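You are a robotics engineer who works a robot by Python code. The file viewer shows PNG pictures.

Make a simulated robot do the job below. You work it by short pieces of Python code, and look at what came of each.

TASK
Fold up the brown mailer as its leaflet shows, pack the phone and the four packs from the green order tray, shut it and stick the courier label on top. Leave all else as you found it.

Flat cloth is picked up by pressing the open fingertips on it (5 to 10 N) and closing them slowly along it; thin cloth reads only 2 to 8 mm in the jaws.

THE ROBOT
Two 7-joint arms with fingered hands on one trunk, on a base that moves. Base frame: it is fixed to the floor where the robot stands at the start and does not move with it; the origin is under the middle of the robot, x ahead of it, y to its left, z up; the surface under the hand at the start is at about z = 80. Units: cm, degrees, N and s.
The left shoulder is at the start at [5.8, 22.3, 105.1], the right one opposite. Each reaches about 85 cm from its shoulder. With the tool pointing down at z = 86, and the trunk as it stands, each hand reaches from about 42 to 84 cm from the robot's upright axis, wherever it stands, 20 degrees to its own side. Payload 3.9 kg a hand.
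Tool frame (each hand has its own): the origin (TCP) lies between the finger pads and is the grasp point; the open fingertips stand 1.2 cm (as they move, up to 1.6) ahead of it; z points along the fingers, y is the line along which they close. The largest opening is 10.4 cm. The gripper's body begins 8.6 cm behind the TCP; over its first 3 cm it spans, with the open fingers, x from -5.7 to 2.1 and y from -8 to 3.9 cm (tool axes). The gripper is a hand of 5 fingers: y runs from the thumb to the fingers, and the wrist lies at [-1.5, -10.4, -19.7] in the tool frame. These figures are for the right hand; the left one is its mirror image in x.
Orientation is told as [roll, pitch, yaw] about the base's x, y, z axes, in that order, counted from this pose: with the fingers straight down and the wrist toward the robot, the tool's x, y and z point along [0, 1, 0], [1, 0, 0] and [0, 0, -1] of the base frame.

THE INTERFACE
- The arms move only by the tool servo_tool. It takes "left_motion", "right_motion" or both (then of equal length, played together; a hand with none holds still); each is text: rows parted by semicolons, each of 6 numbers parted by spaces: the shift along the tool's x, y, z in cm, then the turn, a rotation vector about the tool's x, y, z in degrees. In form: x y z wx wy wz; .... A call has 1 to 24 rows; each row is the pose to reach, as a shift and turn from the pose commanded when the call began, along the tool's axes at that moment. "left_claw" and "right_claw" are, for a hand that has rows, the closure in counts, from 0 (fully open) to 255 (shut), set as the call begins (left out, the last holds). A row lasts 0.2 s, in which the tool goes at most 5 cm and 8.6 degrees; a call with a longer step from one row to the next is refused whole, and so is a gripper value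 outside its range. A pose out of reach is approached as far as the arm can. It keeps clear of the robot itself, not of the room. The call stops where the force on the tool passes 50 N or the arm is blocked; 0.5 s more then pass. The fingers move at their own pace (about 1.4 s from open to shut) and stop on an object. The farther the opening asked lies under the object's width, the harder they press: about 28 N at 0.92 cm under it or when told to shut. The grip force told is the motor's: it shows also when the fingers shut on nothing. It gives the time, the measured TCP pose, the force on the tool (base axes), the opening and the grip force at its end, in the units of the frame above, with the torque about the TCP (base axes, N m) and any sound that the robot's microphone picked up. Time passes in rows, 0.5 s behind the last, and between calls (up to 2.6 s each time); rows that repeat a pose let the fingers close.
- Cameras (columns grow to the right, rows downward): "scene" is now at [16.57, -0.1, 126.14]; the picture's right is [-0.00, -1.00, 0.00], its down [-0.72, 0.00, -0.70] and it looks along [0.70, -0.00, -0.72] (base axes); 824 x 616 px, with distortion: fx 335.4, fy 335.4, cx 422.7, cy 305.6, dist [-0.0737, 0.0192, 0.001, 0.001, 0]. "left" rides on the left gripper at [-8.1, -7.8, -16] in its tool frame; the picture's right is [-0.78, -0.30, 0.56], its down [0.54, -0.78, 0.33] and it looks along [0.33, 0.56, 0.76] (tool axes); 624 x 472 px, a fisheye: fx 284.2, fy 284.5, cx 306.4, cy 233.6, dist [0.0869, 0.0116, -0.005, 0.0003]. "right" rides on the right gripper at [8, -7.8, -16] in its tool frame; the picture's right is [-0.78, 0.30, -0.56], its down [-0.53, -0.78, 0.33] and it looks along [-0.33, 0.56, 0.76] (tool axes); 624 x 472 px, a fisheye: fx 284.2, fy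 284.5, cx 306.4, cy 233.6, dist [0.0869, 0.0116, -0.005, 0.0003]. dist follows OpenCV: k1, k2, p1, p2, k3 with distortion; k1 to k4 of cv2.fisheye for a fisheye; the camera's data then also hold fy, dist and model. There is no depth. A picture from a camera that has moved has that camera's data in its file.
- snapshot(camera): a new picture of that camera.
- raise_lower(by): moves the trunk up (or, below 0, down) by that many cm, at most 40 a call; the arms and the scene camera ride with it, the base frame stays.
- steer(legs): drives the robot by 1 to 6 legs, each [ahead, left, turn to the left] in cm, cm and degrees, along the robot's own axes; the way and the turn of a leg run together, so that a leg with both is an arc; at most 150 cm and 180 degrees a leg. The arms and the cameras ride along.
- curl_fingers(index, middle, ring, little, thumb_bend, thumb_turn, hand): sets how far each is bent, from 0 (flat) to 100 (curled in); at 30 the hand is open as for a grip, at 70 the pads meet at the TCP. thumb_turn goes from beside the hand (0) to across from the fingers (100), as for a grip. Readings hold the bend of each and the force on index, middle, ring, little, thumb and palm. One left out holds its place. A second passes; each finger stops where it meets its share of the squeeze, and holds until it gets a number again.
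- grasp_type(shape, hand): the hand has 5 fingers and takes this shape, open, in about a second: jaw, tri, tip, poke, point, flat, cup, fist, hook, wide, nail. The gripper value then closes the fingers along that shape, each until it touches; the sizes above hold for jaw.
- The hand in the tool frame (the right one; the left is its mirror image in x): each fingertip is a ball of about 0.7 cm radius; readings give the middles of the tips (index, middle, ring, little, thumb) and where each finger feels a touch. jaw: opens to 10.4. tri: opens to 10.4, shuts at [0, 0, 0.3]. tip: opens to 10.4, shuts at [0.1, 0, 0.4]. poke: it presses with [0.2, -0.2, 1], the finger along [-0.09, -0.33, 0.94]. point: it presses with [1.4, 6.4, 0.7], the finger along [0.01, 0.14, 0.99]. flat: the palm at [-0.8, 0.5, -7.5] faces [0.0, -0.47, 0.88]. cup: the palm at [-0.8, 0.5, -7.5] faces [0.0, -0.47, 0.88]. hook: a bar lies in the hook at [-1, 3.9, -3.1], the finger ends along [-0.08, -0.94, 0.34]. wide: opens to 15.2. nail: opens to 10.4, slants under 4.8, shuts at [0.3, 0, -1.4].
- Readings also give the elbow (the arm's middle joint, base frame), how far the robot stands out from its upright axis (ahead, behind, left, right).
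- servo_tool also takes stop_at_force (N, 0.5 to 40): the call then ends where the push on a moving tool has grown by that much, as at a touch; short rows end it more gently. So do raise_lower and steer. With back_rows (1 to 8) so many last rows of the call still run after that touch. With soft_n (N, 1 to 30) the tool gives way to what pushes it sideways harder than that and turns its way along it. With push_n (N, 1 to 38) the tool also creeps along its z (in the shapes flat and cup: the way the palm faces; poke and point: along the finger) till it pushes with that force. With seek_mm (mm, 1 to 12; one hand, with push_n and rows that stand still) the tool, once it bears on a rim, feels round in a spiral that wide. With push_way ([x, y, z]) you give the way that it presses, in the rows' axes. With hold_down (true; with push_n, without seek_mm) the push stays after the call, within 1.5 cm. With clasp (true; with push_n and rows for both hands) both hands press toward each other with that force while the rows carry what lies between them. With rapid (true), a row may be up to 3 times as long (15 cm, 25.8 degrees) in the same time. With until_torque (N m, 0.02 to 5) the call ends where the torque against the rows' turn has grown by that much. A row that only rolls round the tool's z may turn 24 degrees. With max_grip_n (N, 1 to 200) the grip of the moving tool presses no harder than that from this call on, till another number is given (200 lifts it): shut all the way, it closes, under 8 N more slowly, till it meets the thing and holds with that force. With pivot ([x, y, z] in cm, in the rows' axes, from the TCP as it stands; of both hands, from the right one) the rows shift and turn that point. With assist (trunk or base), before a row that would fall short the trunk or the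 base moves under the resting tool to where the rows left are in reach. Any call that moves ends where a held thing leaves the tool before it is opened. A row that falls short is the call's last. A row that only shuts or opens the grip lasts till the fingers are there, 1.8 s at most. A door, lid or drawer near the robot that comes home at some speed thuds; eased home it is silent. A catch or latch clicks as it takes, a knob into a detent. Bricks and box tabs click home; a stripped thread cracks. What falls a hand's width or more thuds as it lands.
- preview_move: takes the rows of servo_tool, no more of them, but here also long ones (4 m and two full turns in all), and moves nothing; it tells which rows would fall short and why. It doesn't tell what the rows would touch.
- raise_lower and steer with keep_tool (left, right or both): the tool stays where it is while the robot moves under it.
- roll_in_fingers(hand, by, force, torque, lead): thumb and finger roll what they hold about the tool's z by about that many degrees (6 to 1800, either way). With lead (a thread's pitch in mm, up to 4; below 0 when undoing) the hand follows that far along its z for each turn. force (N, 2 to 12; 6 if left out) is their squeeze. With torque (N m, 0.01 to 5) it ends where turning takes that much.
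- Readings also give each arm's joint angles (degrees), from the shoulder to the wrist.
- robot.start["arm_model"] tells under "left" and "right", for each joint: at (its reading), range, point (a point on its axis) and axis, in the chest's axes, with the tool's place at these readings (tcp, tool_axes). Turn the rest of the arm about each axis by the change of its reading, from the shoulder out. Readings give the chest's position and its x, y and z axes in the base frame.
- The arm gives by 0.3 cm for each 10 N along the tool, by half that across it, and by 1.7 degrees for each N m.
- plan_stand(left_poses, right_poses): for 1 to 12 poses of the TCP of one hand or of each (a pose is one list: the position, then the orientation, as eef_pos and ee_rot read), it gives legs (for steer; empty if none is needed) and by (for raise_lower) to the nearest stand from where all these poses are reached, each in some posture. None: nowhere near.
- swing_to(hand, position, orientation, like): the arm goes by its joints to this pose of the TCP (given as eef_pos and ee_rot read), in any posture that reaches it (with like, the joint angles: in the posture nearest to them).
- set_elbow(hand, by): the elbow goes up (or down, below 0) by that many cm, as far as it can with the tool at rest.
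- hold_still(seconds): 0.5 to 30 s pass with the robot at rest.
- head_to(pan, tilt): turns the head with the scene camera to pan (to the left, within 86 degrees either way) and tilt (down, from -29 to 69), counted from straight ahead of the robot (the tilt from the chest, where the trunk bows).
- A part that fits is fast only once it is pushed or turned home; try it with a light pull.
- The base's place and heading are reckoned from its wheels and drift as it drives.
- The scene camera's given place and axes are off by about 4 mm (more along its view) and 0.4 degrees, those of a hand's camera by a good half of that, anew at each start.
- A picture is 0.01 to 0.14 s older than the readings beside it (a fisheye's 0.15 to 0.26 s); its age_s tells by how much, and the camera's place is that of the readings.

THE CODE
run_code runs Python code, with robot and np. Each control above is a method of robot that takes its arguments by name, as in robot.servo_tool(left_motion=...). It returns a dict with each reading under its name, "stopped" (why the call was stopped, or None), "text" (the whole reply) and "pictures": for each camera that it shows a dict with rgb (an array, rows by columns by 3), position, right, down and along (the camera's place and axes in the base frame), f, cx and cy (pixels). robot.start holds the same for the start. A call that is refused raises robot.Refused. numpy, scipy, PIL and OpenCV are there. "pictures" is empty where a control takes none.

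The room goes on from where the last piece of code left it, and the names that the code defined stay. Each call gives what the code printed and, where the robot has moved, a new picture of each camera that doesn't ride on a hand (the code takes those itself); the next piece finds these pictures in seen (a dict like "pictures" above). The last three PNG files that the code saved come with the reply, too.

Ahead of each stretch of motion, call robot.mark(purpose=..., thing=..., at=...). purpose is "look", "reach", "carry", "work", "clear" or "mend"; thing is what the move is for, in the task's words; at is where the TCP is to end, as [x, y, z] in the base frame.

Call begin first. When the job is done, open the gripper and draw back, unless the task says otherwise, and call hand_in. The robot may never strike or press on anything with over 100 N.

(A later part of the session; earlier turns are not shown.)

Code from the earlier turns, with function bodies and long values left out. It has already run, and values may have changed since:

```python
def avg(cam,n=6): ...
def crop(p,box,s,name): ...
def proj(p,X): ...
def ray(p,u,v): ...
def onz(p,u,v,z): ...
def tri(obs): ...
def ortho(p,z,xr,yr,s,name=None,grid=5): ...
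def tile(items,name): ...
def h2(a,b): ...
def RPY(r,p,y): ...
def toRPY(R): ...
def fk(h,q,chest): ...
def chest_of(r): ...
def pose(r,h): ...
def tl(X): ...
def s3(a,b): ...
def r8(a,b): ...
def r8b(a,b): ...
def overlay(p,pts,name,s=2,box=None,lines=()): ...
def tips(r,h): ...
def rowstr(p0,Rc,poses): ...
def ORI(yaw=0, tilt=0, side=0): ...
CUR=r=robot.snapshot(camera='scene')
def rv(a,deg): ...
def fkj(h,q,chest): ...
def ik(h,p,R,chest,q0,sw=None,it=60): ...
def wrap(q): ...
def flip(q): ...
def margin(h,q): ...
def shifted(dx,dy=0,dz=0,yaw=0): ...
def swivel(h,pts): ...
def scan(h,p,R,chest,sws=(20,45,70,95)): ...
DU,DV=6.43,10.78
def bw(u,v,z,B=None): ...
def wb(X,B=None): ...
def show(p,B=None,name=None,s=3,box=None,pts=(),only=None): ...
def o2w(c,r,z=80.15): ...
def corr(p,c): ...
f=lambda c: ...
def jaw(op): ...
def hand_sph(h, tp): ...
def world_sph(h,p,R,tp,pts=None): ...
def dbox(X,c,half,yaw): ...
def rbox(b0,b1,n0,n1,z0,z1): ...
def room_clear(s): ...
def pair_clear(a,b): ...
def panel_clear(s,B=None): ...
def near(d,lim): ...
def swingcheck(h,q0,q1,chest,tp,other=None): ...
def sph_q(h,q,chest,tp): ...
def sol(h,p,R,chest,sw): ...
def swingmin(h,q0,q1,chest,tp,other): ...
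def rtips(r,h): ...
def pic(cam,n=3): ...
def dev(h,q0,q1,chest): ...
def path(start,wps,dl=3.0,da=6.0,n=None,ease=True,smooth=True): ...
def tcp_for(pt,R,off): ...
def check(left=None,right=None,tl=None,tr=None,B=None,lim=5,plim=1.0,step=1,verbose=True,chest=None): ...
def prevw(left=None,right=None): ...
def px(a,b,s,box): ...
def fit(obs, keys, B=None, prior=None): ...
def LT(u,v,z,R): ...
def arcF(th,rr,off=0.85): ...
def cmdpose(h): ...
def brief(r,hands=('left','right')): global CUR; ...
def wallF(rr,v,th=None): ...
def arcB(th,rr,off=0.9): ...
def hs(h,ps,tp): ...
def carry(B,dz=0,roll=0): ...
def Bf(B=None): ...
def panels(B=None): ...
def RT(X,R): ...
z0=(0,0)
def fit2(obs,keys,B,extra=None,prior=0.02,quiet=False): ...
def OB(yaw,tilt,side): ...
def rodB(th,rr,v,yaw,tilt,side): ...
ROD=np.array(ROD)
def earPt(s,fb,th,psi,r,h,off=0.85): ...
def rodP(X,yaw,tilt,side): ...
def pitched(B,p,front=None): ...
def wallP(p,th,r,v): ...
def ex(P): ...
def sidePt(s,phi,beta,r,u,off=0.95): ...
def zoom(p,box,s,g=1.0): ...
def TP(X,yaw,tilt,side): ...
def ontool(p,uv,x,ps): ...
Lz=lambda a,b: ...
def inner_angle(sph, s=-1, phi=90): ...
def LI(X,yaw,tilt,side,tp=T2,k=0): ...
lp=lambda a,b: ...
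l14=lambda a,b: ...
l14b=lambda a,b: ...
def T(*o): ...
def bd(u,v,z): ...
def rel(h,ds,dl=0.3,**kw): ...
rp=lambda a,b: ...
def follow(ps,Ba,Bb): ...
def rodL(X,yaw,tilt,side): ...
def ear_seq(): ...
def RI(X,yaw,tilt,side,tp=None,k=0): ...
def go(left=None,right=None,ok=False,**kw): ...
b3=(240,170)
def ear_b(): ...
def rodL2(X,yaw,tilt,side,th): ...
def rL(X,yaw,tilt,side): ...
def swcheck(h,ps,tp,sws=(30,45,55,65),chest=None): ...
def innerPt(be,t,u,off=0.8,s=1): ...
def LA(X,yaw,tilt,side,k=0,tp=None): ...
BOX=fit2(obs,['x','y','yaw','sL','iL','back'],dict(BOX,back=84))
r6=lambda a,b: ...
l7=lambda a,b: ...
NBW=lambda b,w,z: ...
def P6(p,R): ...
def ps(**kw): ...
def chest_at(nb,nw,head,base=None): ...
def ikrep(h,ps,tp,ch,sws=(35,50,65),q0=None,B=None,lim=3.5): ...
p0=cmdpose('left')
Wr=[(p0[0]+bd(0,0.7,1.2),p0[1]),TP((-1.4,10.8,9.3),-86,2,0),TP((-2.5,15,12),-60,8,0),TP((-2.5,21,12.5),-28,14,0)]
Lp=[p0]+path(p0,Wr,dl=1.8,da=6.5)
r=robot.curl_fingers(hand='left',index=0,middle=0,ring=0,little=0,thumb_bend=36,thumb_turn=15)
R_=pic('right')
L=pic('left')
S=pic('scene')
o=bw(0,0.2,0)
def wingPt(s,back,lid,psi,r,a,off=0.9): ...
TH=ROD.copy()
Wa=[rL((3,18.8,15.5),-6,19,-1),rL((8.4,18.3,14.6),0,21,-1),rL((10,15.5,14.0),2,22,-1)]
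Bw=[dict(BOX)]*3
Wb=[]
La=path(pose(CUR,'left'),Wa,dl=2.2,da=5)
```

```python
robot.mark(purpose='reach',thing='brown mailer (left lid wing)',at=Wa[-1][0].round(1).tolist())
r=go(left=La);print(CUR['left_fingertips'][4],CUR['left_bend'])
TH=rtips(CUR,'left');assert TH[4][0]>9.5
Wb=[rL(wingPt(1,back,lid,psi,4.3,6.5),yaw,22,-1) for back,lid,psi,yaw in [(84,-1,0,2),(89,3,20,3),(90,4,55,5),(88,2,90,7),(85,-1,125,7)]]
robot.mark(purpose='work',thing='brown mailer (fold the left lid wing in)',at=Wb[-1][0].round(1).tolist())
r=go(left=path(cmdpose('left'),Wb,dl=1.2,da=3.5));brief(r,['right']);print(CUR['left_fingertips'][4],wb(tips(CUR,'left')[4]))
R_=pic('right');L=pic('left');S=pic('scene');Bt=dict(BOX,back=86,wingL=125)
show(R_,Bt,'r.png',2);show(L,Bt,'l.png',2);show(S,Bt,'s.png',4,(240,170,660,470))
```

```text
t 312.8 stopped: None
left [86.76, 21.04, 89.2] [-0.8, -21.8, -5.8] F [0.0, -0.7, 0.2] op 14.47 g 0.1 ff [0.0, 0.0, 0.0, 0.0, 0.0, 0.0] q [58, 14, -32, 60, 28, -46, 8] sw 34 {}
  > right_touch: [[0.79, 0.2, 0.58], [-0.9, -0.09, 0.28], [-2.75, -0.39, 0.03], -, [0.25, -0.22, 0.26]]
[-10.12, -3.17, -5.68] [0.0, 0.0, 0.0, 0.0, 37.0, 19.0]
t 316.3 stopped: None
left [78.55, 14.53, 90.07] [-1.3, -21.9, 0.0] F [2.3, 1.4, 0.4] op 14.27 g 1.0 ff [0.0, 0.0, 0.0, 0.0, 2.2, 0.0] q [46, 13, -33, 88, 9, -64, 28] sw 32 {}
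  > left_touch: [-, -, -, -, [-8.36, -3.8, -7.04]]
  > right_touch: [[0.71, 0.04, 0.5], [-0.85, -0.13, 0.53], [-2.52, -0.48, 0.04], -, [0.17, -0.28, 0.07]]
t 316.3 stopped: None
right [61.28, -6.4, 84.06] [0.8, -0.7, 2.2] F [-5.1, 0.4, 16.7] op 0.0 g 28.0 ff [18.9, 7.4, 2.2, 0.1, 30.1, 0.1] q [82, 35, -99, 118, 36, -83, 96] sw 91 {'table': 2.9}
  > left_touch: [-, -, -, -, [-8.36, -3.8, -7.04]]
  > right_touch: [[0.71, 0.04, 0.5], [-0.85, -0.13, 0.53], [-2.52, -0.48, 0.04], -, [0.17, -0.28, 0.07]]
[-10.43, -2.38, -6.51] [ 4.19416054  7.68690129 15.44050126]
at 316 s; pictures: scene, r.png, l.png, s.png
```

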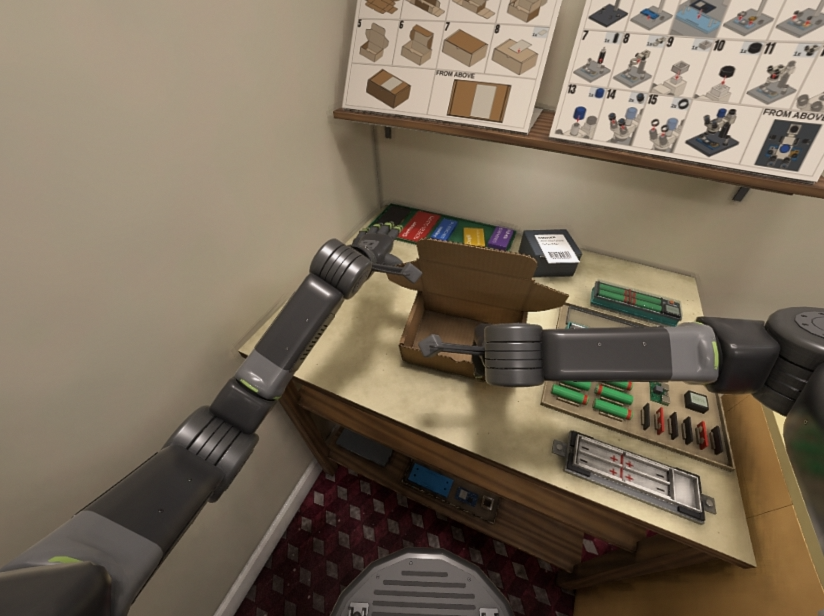

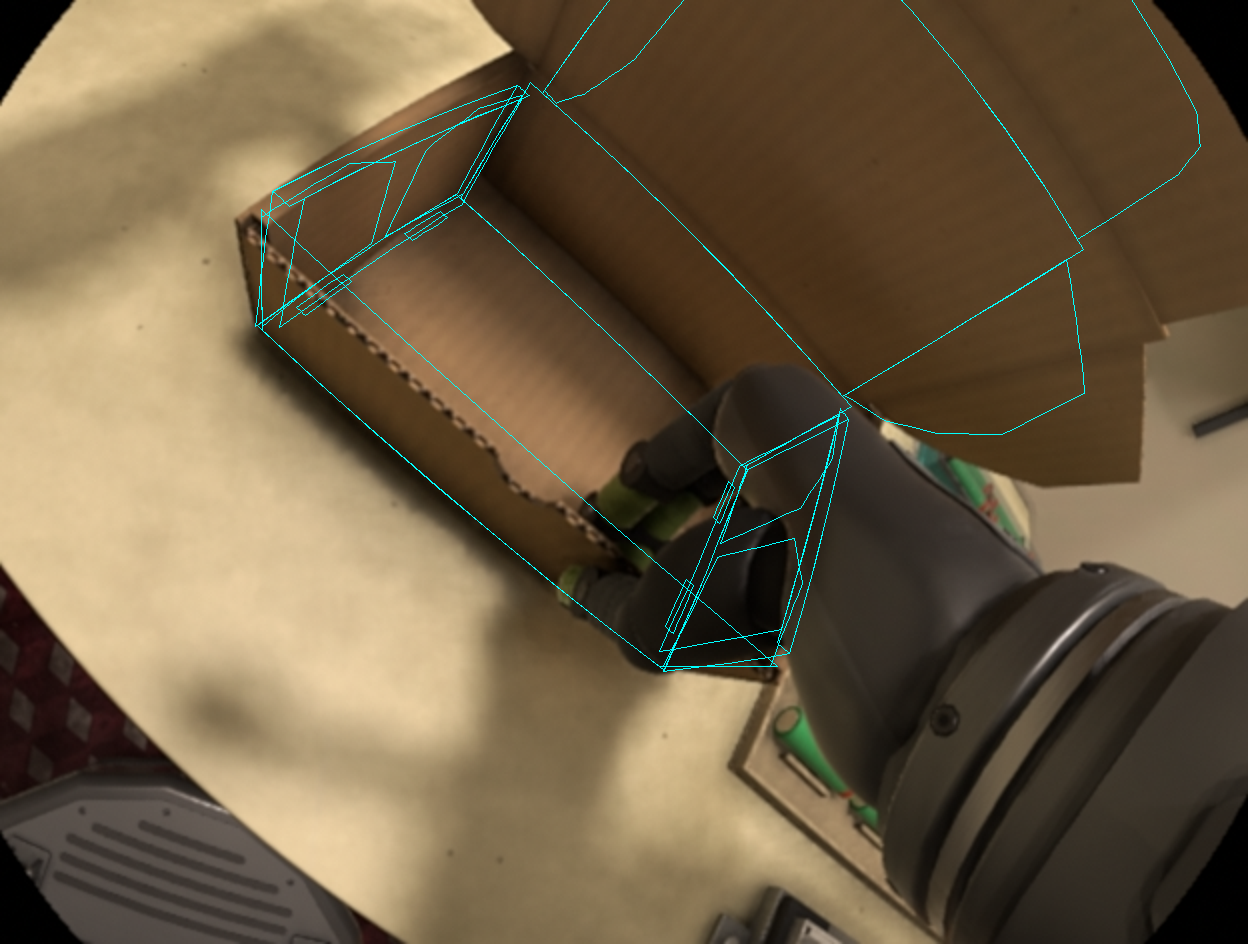

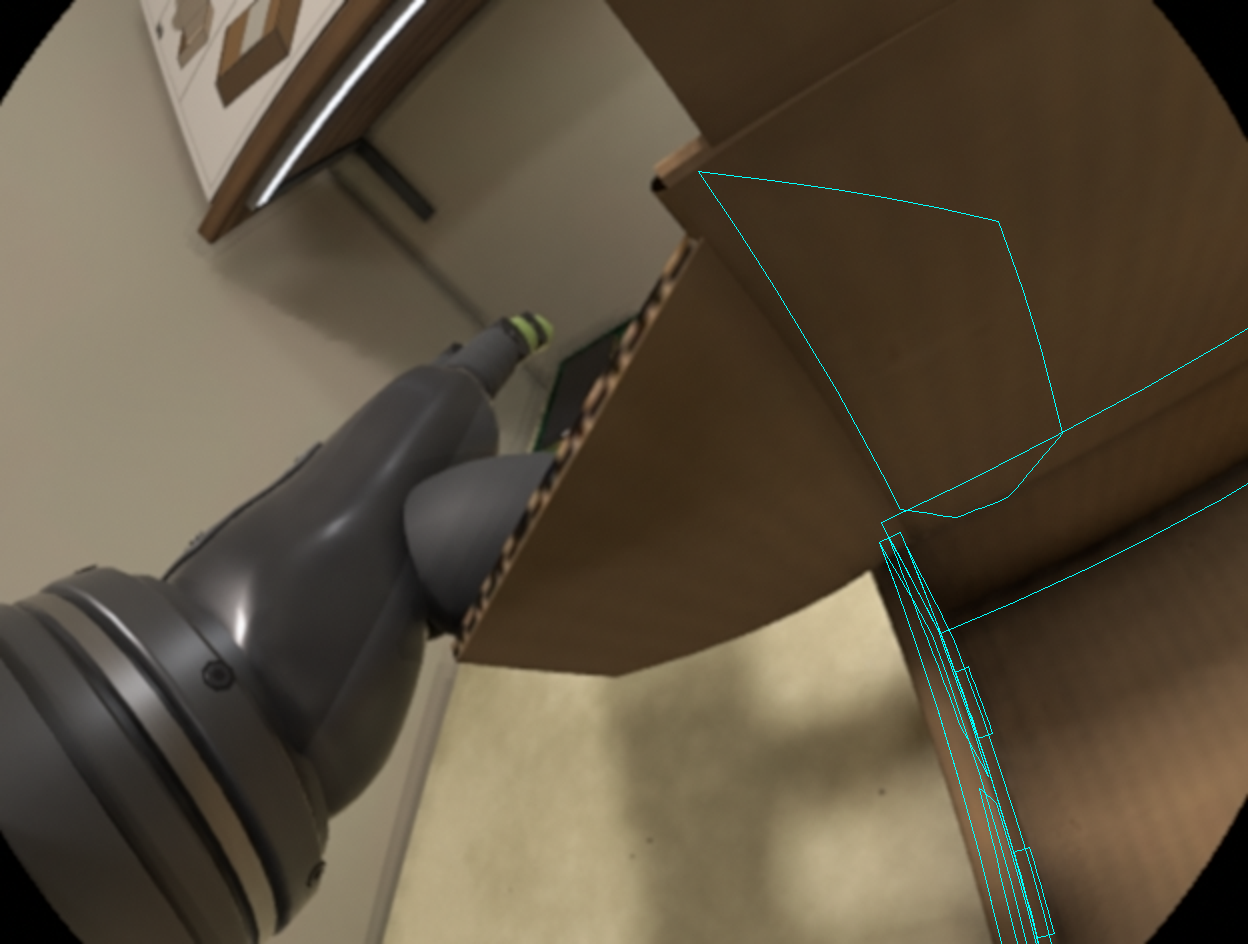

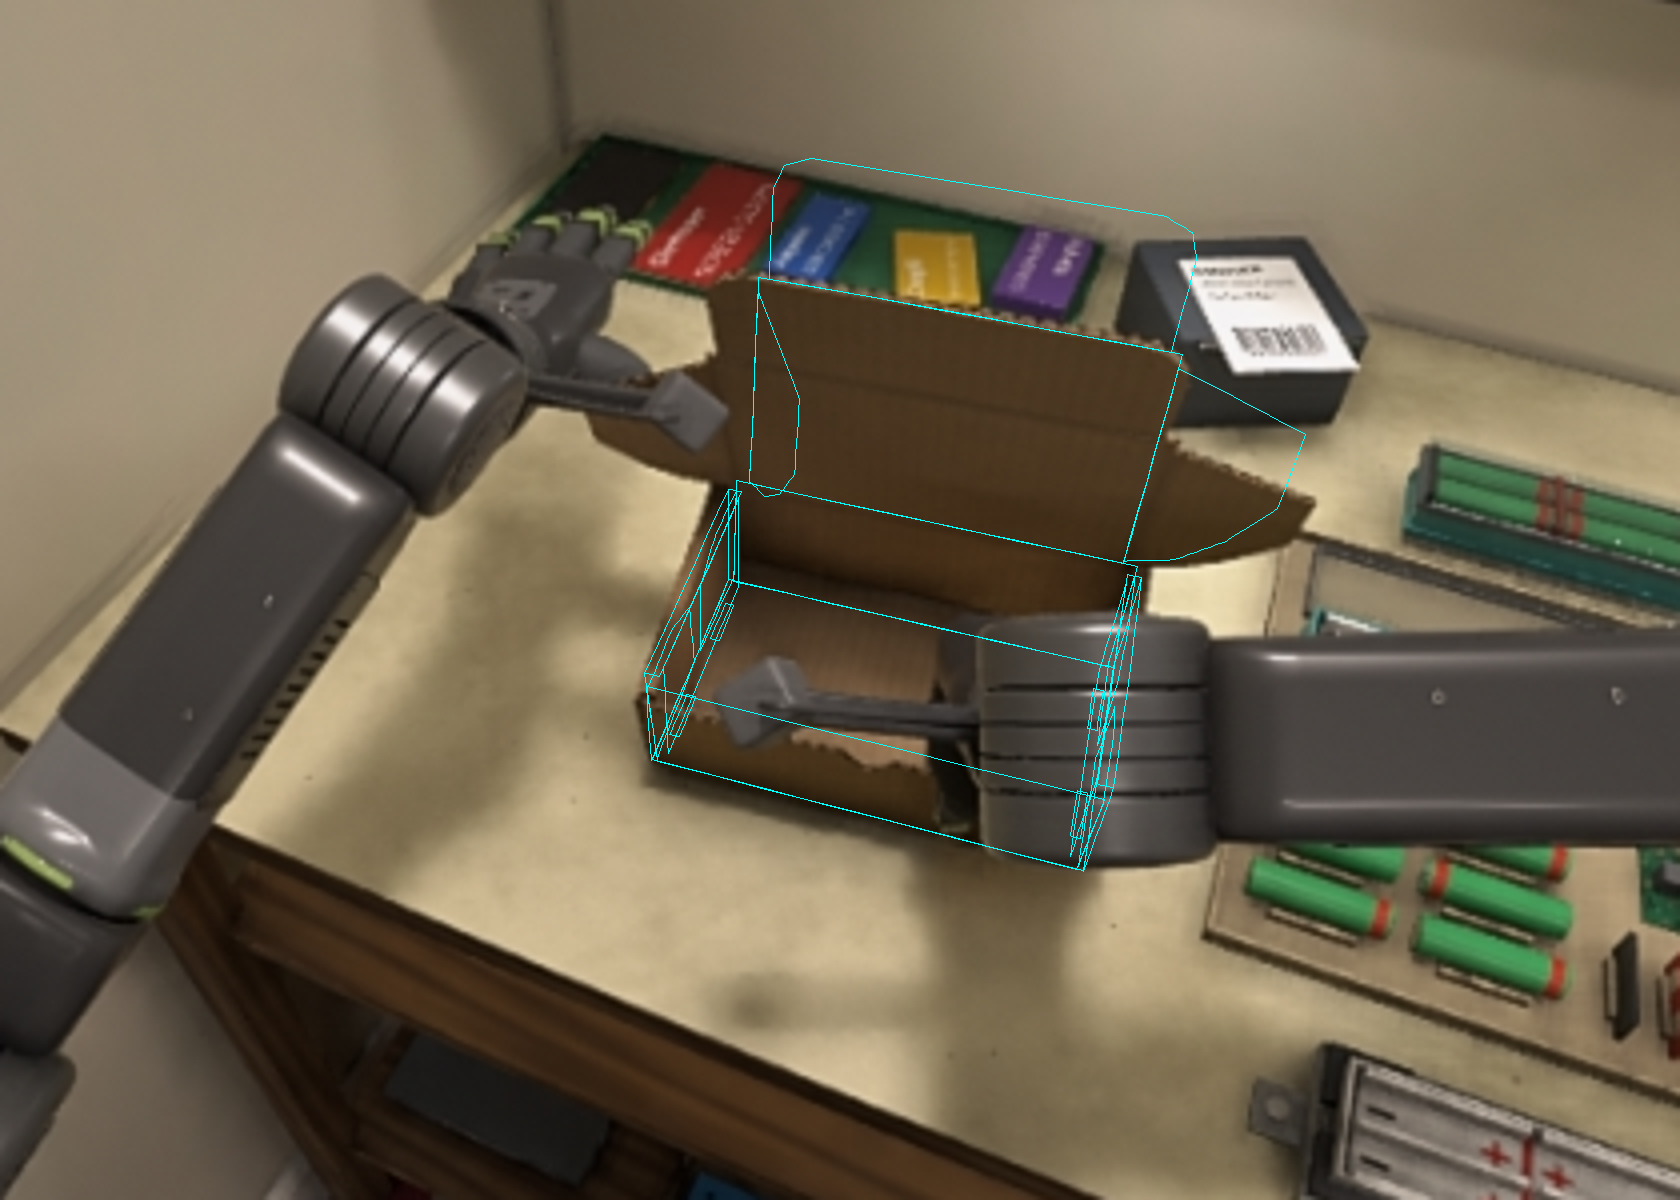

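```python
TH=rtips(CUR,'left')
Wk=[rL((6.0,10.5,15.0),6,22,-1),rL((8.3,13.6,14.2),4,22,-1),rL((9.6,15.6,13.5),1,22,-1)]
robot.mark(purpose='mend',thing='brown mailer (left lid wing)',at=Wk[-1][0].round(1).tolist())
r=go(left=path(cmdpose('left'),Wk,dl=1.1,da=3.5));brief(r,['right'])
pp=pose(CUR,'right')
r=go(right=[pp]*4,keep=True,prev=False,push_n=33,hold_down=True,push_way=list(pp[1].T@[0,0,-1]));brief(r,['left'])
print(CUR['left_fingertips'][4],wb(tips(CUR,'left')[4]))
R_=pic('right');L=pic('left');S=pic('scene');Bt=dict(BOX,back=88,wingL=10)
show(R_,Bt,'r.png',2);show(L,Bt,'l.png',2);show(S,Bt,'s.png',4,(240,170,660,470))
```

```text
t 319.3 stopped: None
left [86.38, 21.19, 88.08] [-1.0, -21.9, -6.7] F [-0.2, 0.1, -0.1] op 14.47 g 0.0 ff [0.0, 0.0, 0.0, 0.0, 0.0, 0.0] q [57, 15, -32, 60, 30, -45, 7] sw 35 {}
  > right_touch: [[0.82, 0.2, 0.58], [-0.9, -0.08, 0.31], [-2.57, -0.35, 0.02], -, [0.16, -0.33, 0.25]]
t 319.3 stopped: None
right [61.5, -6.44, 84.26] [0.9, -0.7, 2.1] F [-0.1, -0.2, 17.4] op 0.0 g 27.5 ff [19.3, 6.8, 3.2, 0.0, 27.0, 0.0] q [82, 35, -99, 118, 36, -83, 96] sw 91 {}
  > right_touch: [[0.82, 0.2, 0.58], [-0.9, -0.08, 0.31], [-2.57, -0.35, 0.02], -, [0.16, -0.33, 0.25]]
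t 320.4 stopped: None
right [61.43, -6.43, 84.02] [0.8, -1.3, 2.1] F [-1.75, -1.25, 28.2] op 0.0 g 28.0 ff [20.8, 8.2, 3.5, 0.0, 29.9, 0.0] q [82, 35, -99, 118, 36, -82, 96] sw 91 {'table': 2.9}
  > right_touch: [[0.81, 0.12, 0.35], [-0.81, -0.08, 0.33], [-2.71, -0.44, 0.0], -, [0.16, -0.27, 0.15]]
t 320.4 stopped: None
left [86.24, 21.13, 88.34] [-1.0, -22.1, -6.8] F [0.1, 0.09, -0.04] op 14.47 g 0.1 ff [0.0, 0.0, 0.1, 0.1, 0.0, 0.0] q [57, 15, -32, 60, 30, -45, 7] sw 35 {}
  > right_touch: [[0.81, 0.12, 0.35], [-0.81, -0.08, 0.33], [-2.71, -0.44, 0.0], -, [0.16, -0.27, 0.15]]
[-10.05, -3.17, -5.86] [ 9.19866323 16.04214364 12.73850998]
at 320 s; pictures: scene, r.png, l.png, s.png
```

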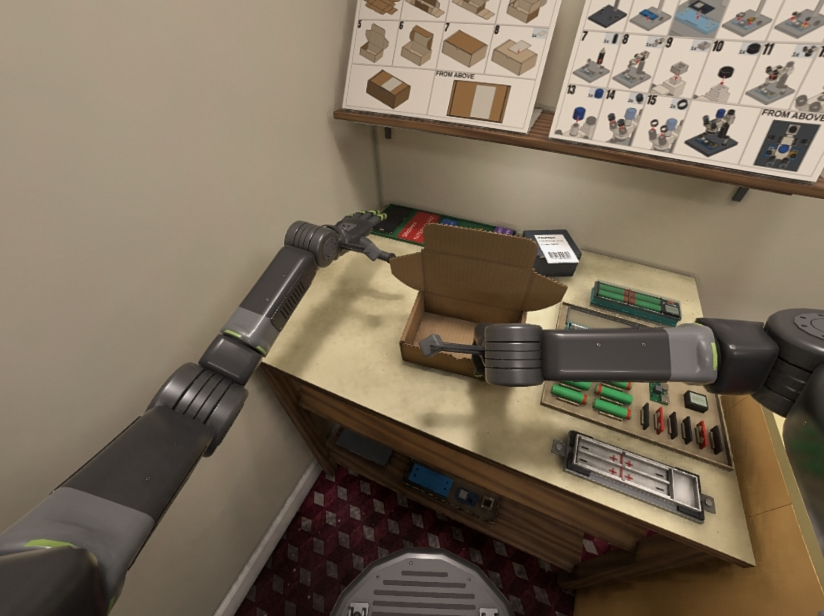

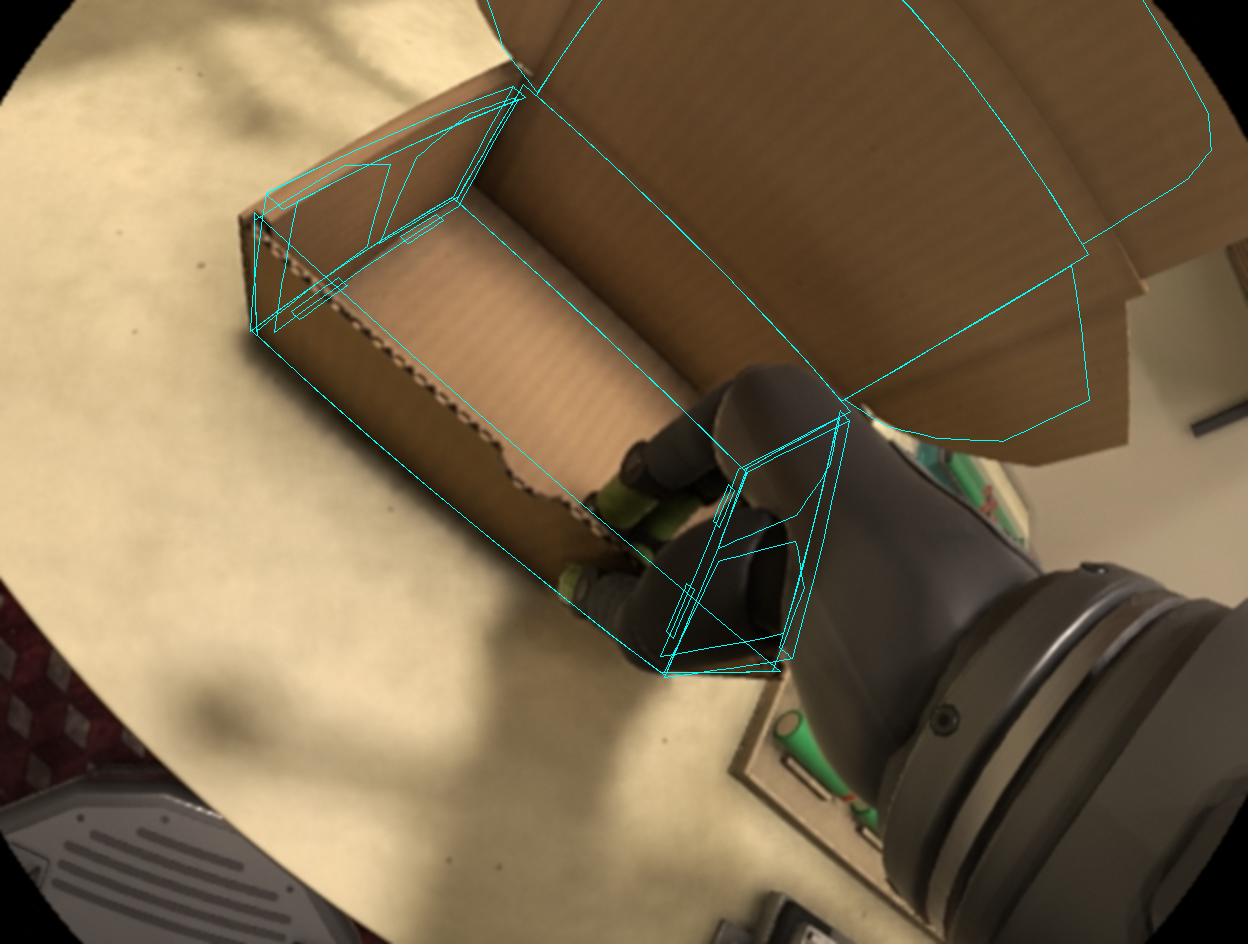

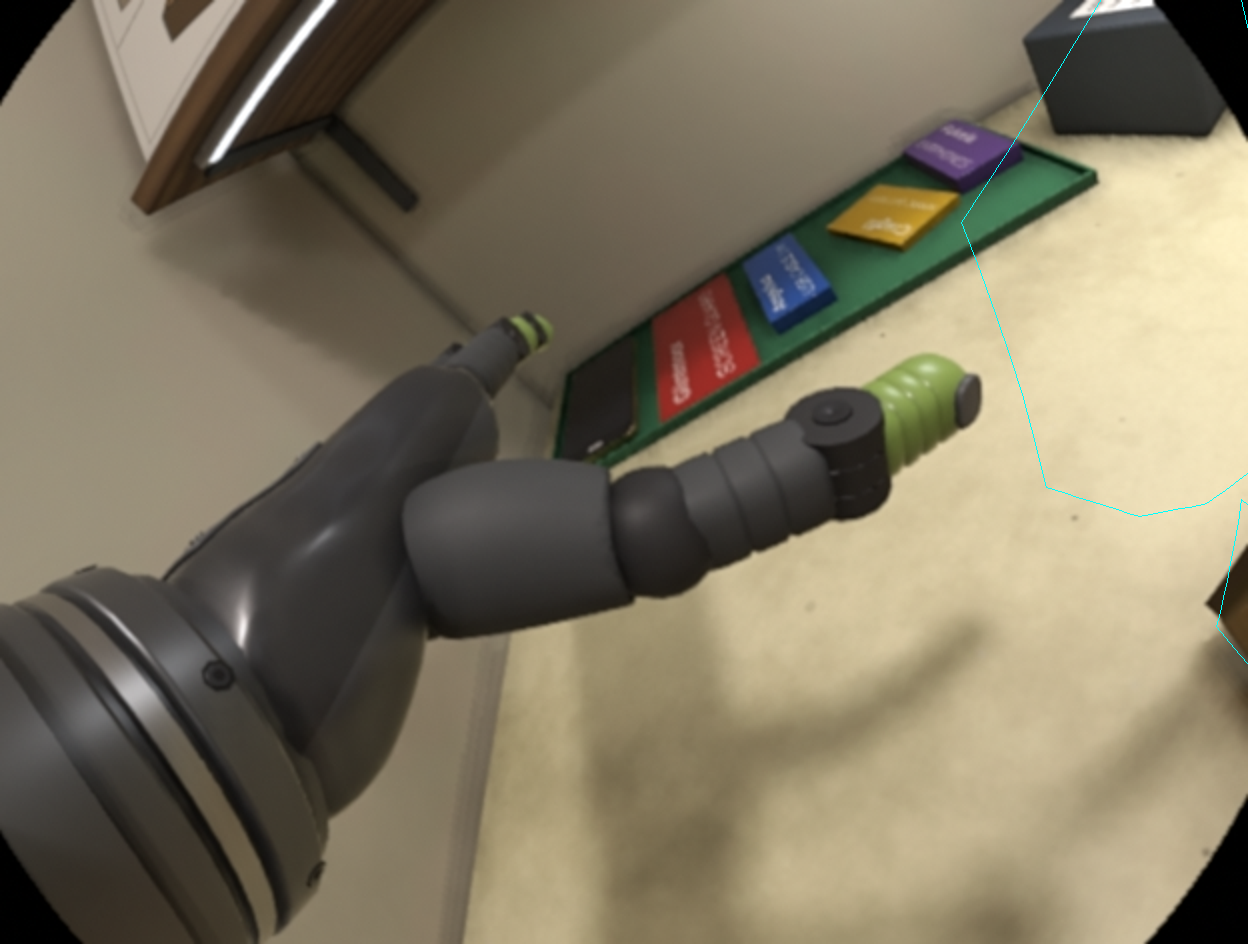

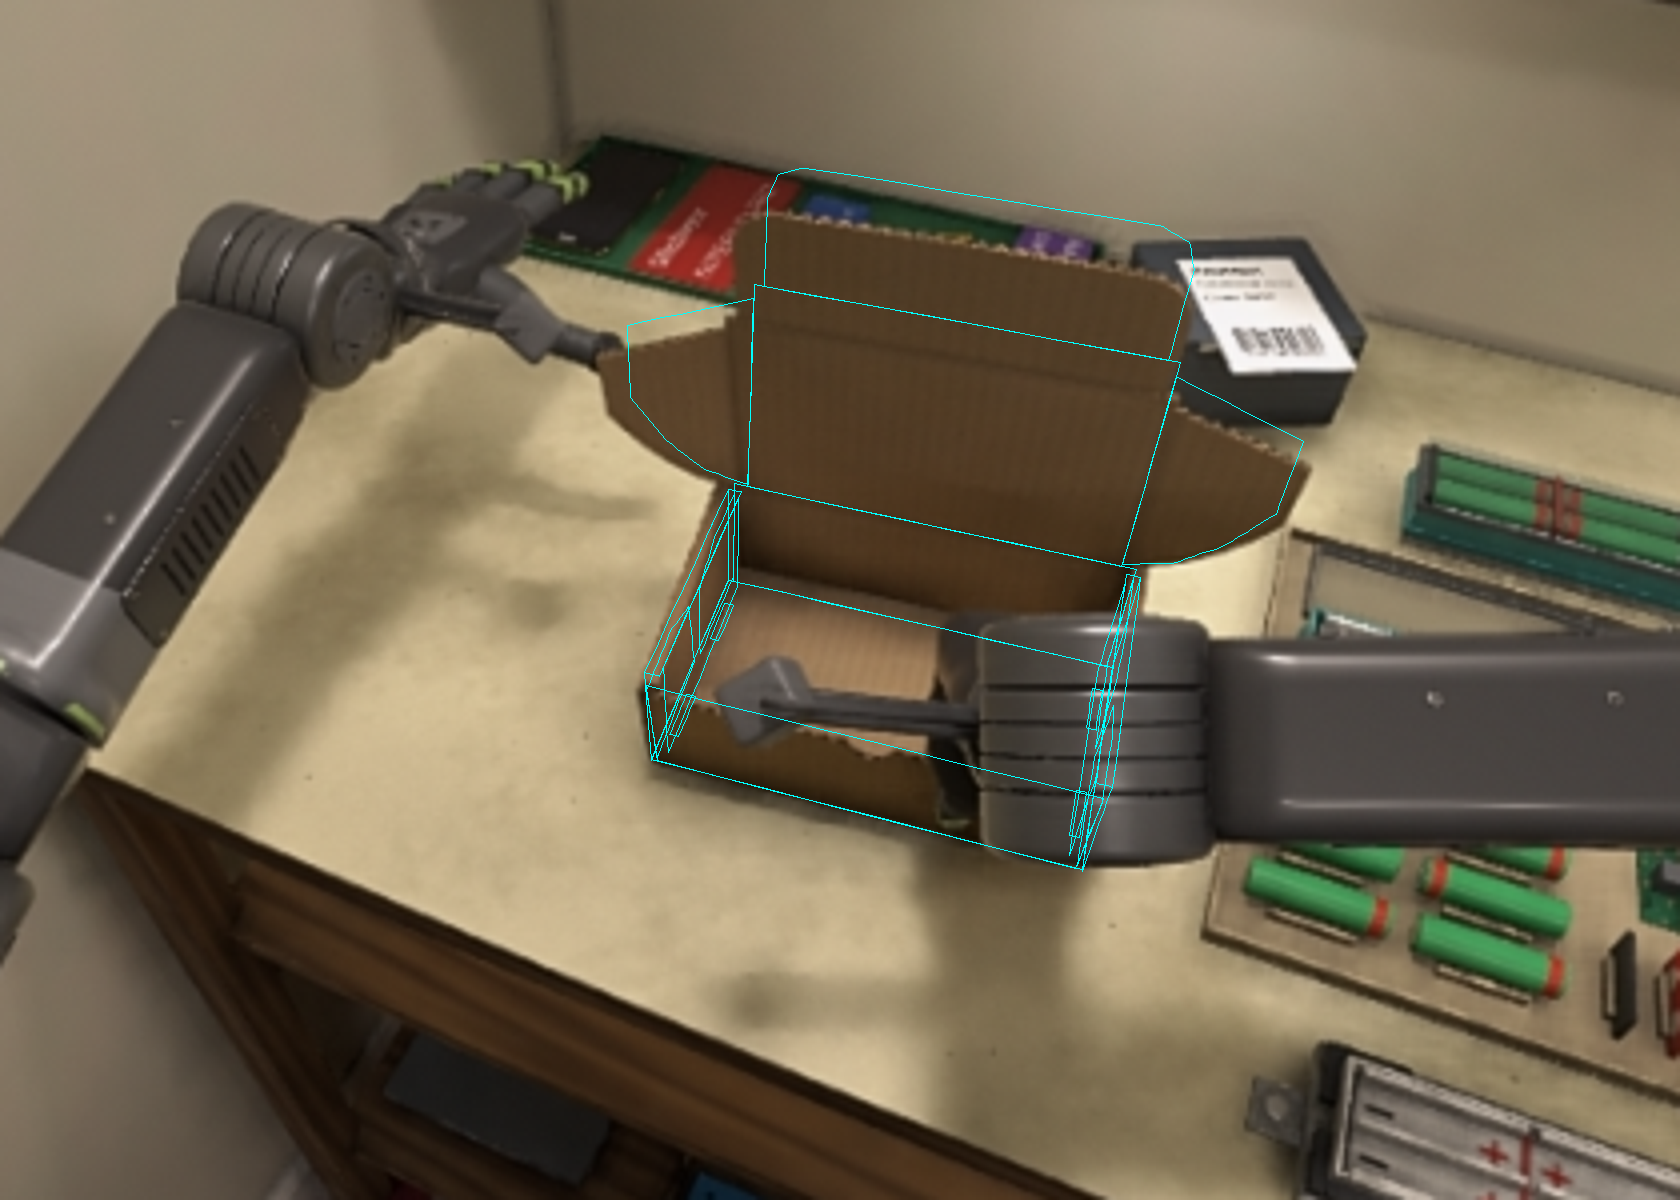

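```python
TRAY3=pic('left',8)
obs=[(S,px(599,352,4,b3),'wingL',4),(S,px(607,414,4,b3),'wingL',3),(S,px(1311,467,4,b3),'wingR',4),(S,px(652,765,4,b3),'base',3),(S,px(638,692,4,b3),'front',2),(S,px(724,312,4,b3),'lid',2),(S,px(1182,394,4,b3),'lid',3),(S,px(718,484,4,b3),'sL',2),
(R_,px(1146,292,2,z0),'lid',3),(R_,px(1128,442,2,z0),'wingR',4),(R_,px(1038,465,2,z0),'wingR',3),(R_,px(239,217,2,z0),'front',2),(R_,px(254,333,2,z0),'base',3),(R_,px(516,62,2,z0),'sL',2),(R_,px(785,677,2,z0),'front',3),(R_,px(665,675,2,z0),'base',0),(L,px(1207,603,2,z0),'sL',2)]
print([wb(x).round(1) for x in panels(BOX)['sL']])
Bq=fit2(obs,['x','y','z','yaw','pitch','back','front','lid','wingL'],dict(BOX,back=90,front=90,pitch=-7,z=80.9),lambda P:[10*(P['base'][:,2].min()-80.15)])
show(S,Bq,'s.png',4,(240,170,660,470));show(R_,Bq,'r.png',2)
```

```text
[array([-6.5, 10.8,  0.2]), array([ 6.5, 10.8,  0.2]), array([ 6.5, 10.8,  7.2]), array([-6.5, 10.8,  7.2])]
{'x': 68.56, 'y': -2.72, 'z': 80.88, 'yaw': -6.98, 'pitch': -5.47, 'back': 92.69, 'front': 87.15, 'lid': 2.33, 'wingL': 7.56} res [[-0.7, 0.2], [0.3, -0.3], [-0.7, 1.6], [-0.4, -1.1], [1.1, 0.1], [-0.3, 1.9], [-1.3, 2.0], [0.6, -0.5], [-0.5, -2.2], [0.8, -1.2], [-3.6, 0.2], [1.2, 0.4], [-3.2, -1.0], [-1.5, 0.9], [-2.4, 0.2], [1.0, -0.2], [33.3, -53.5]]
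at 320 s; pictures: s.png, r.png
```

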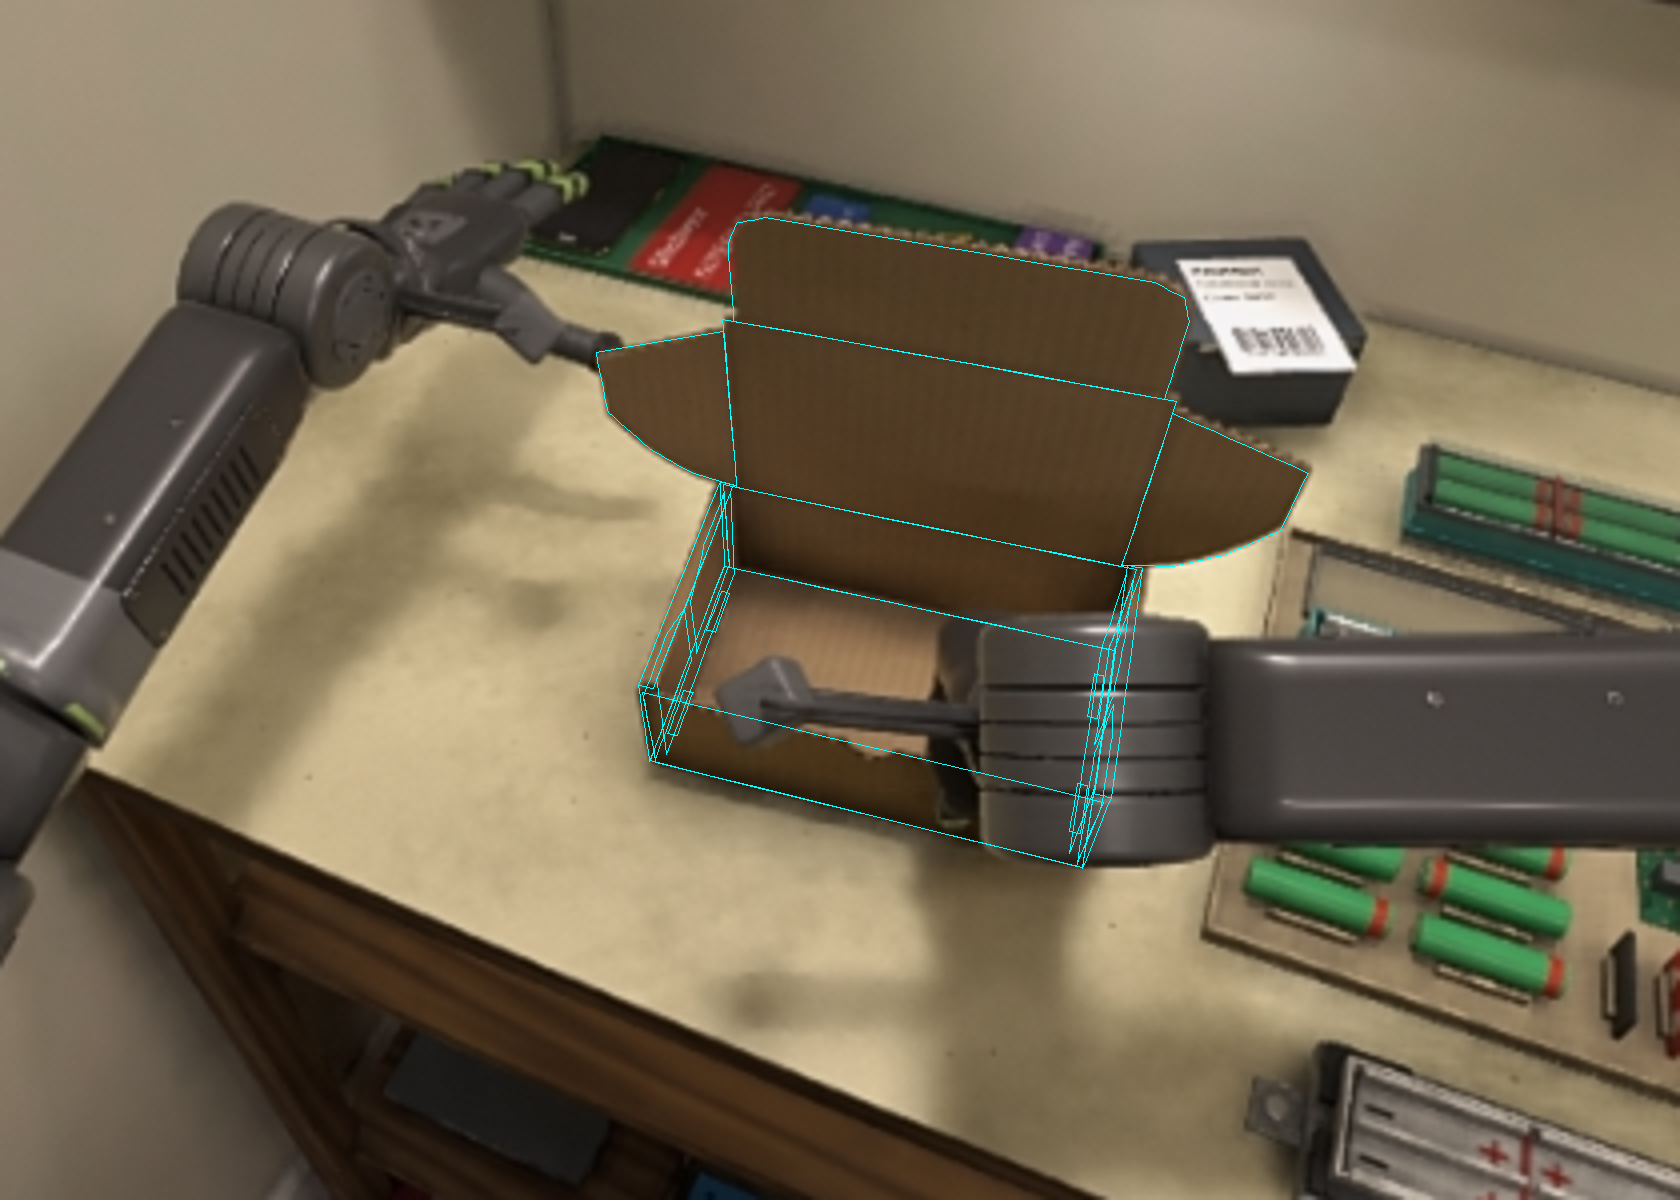

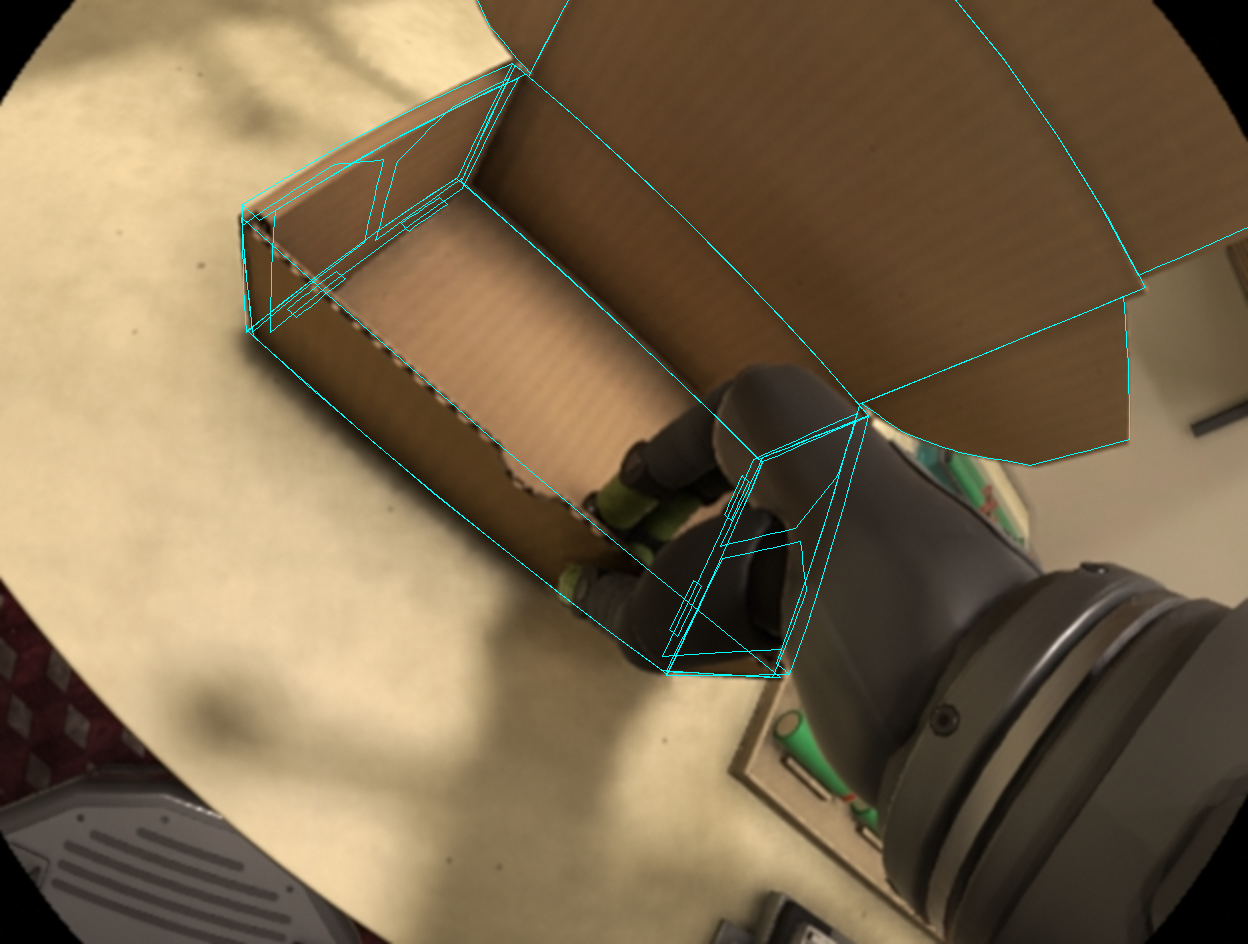

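```python
bc=panels(Bq)['base'][[0,3]].mean(0);ya=np.radians(Bq['yaw']);c=bc[:2]+DU*np.array([np.cos(ya),np.sin(ya)])
BOX=dict(Bq,x=c[0],y=c[1],z=80.15,pitch=0,roll=0)
pp=pose(CUR,'right');tg=(pp[0]+bd(0.75,0,0),pp[1])
TH=rtips(CUR,'left')
Wk=[rL((8.0,15.1,13.0),-7,22,-1)]
robot.mark(purpose='mend',thing='brown mailer (set it flat)',at=tg[0].round(1).tolist())
r=go(right=path(pp,[tg],n=4)+[tg],keep=True,prev=False,push_n=33,hold_down=True,push_way=list(pp[1].T@[0,0,-1]))
Wk+=[rL((5,15.0,12.8),-8,22,-1),rL((2.3,14.5,12.6),-7,22,-1)]
robot.mark(purpose='work',thing='brown mailer (fold the left lid wing in)',at=Wk[-1][0].round(1).tolist())
r=go(left=path(cmdpose('left'),Wk,dl=1.0,da=3.5));brief(r,['right'])
print(CUR['left_fingertips'][4],wb(tips(CUR,'left')[4]))
R_=pic('right');L=pic('left');S=pic('scene');Bt=dict(BOX,lid=10,wingL=30)
show(R_,Bt,'r.png',2);show(L,Bt,'l.png',2);show(S,Bt,'s.png',4,(240,170,660,470))
```

```text
t 321.6 stopped: None
right [62.08, -6.43, 84.02] [1.0, -1.0, 2.1] F [-4.7, -1.2, 32.2] op 0.0 g 27.5 ff [18.6, 7.2, 3.3, 0.0, 32.7, 0.1] q [82, 35, -98, 117, 36, -81, 95] sw 91 {'table': 2.9}
  > right_touch: [[0.74, 0.14, 0.42], [-0.86, -0.13, 0.18], [-2.62, -0.37, -0.11], -, [0.21, -0.33, 0.28]]
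t 324.1 stopped: None
left [80.1, 19.71, 88.2] [-0.9, -22.2, -13.8] F [1.4, 1.7, -0.6] op 14.07 g 0.7 ff [0.1, 0.0, 0.0, 0.0, 1.7, 0.0] q [48, 22, -32, 79, 36, -50, 5] sw 38 {}
  > left_touch: [-, -, -, -, [-11.04, -2.93, -5.86]]
  > right_touch: [[0.79, 0.14, 0.39], [-0.98, -0.18, 0.24], [-2.62, -0.38, -0.05], -, [0.19, -0.27, 0.28]]
t 324.1 stopped: None
right [62.07, -6.41, 84.0] [1.0, -1.0, 2.1] F [-5.8, -2.2, 32.7] op 0.0 g 28.2 ff [18.1, 7.2, 3.2, 0.0, 33.1, 0.1] q [82, 35, -98, 117, 36, -82, 95] sw 91 {'table': 2.9}
  > left_touch: [-, -, -, -, [-11.04, -2.93, -5.86]]
  > right_touch: [[0.79, 0.14, 0.39], [-0.98, -0.18, 0.24], [-2.62, -0.38, -0.05], -, [0.19, -0.27, 0.28]]
[-10.28, -2.47, -6.04] [ 2.89306728 14.10412708 13.00780314]
at 324 s; pictures: scene, r.png, l.png, s.png
```

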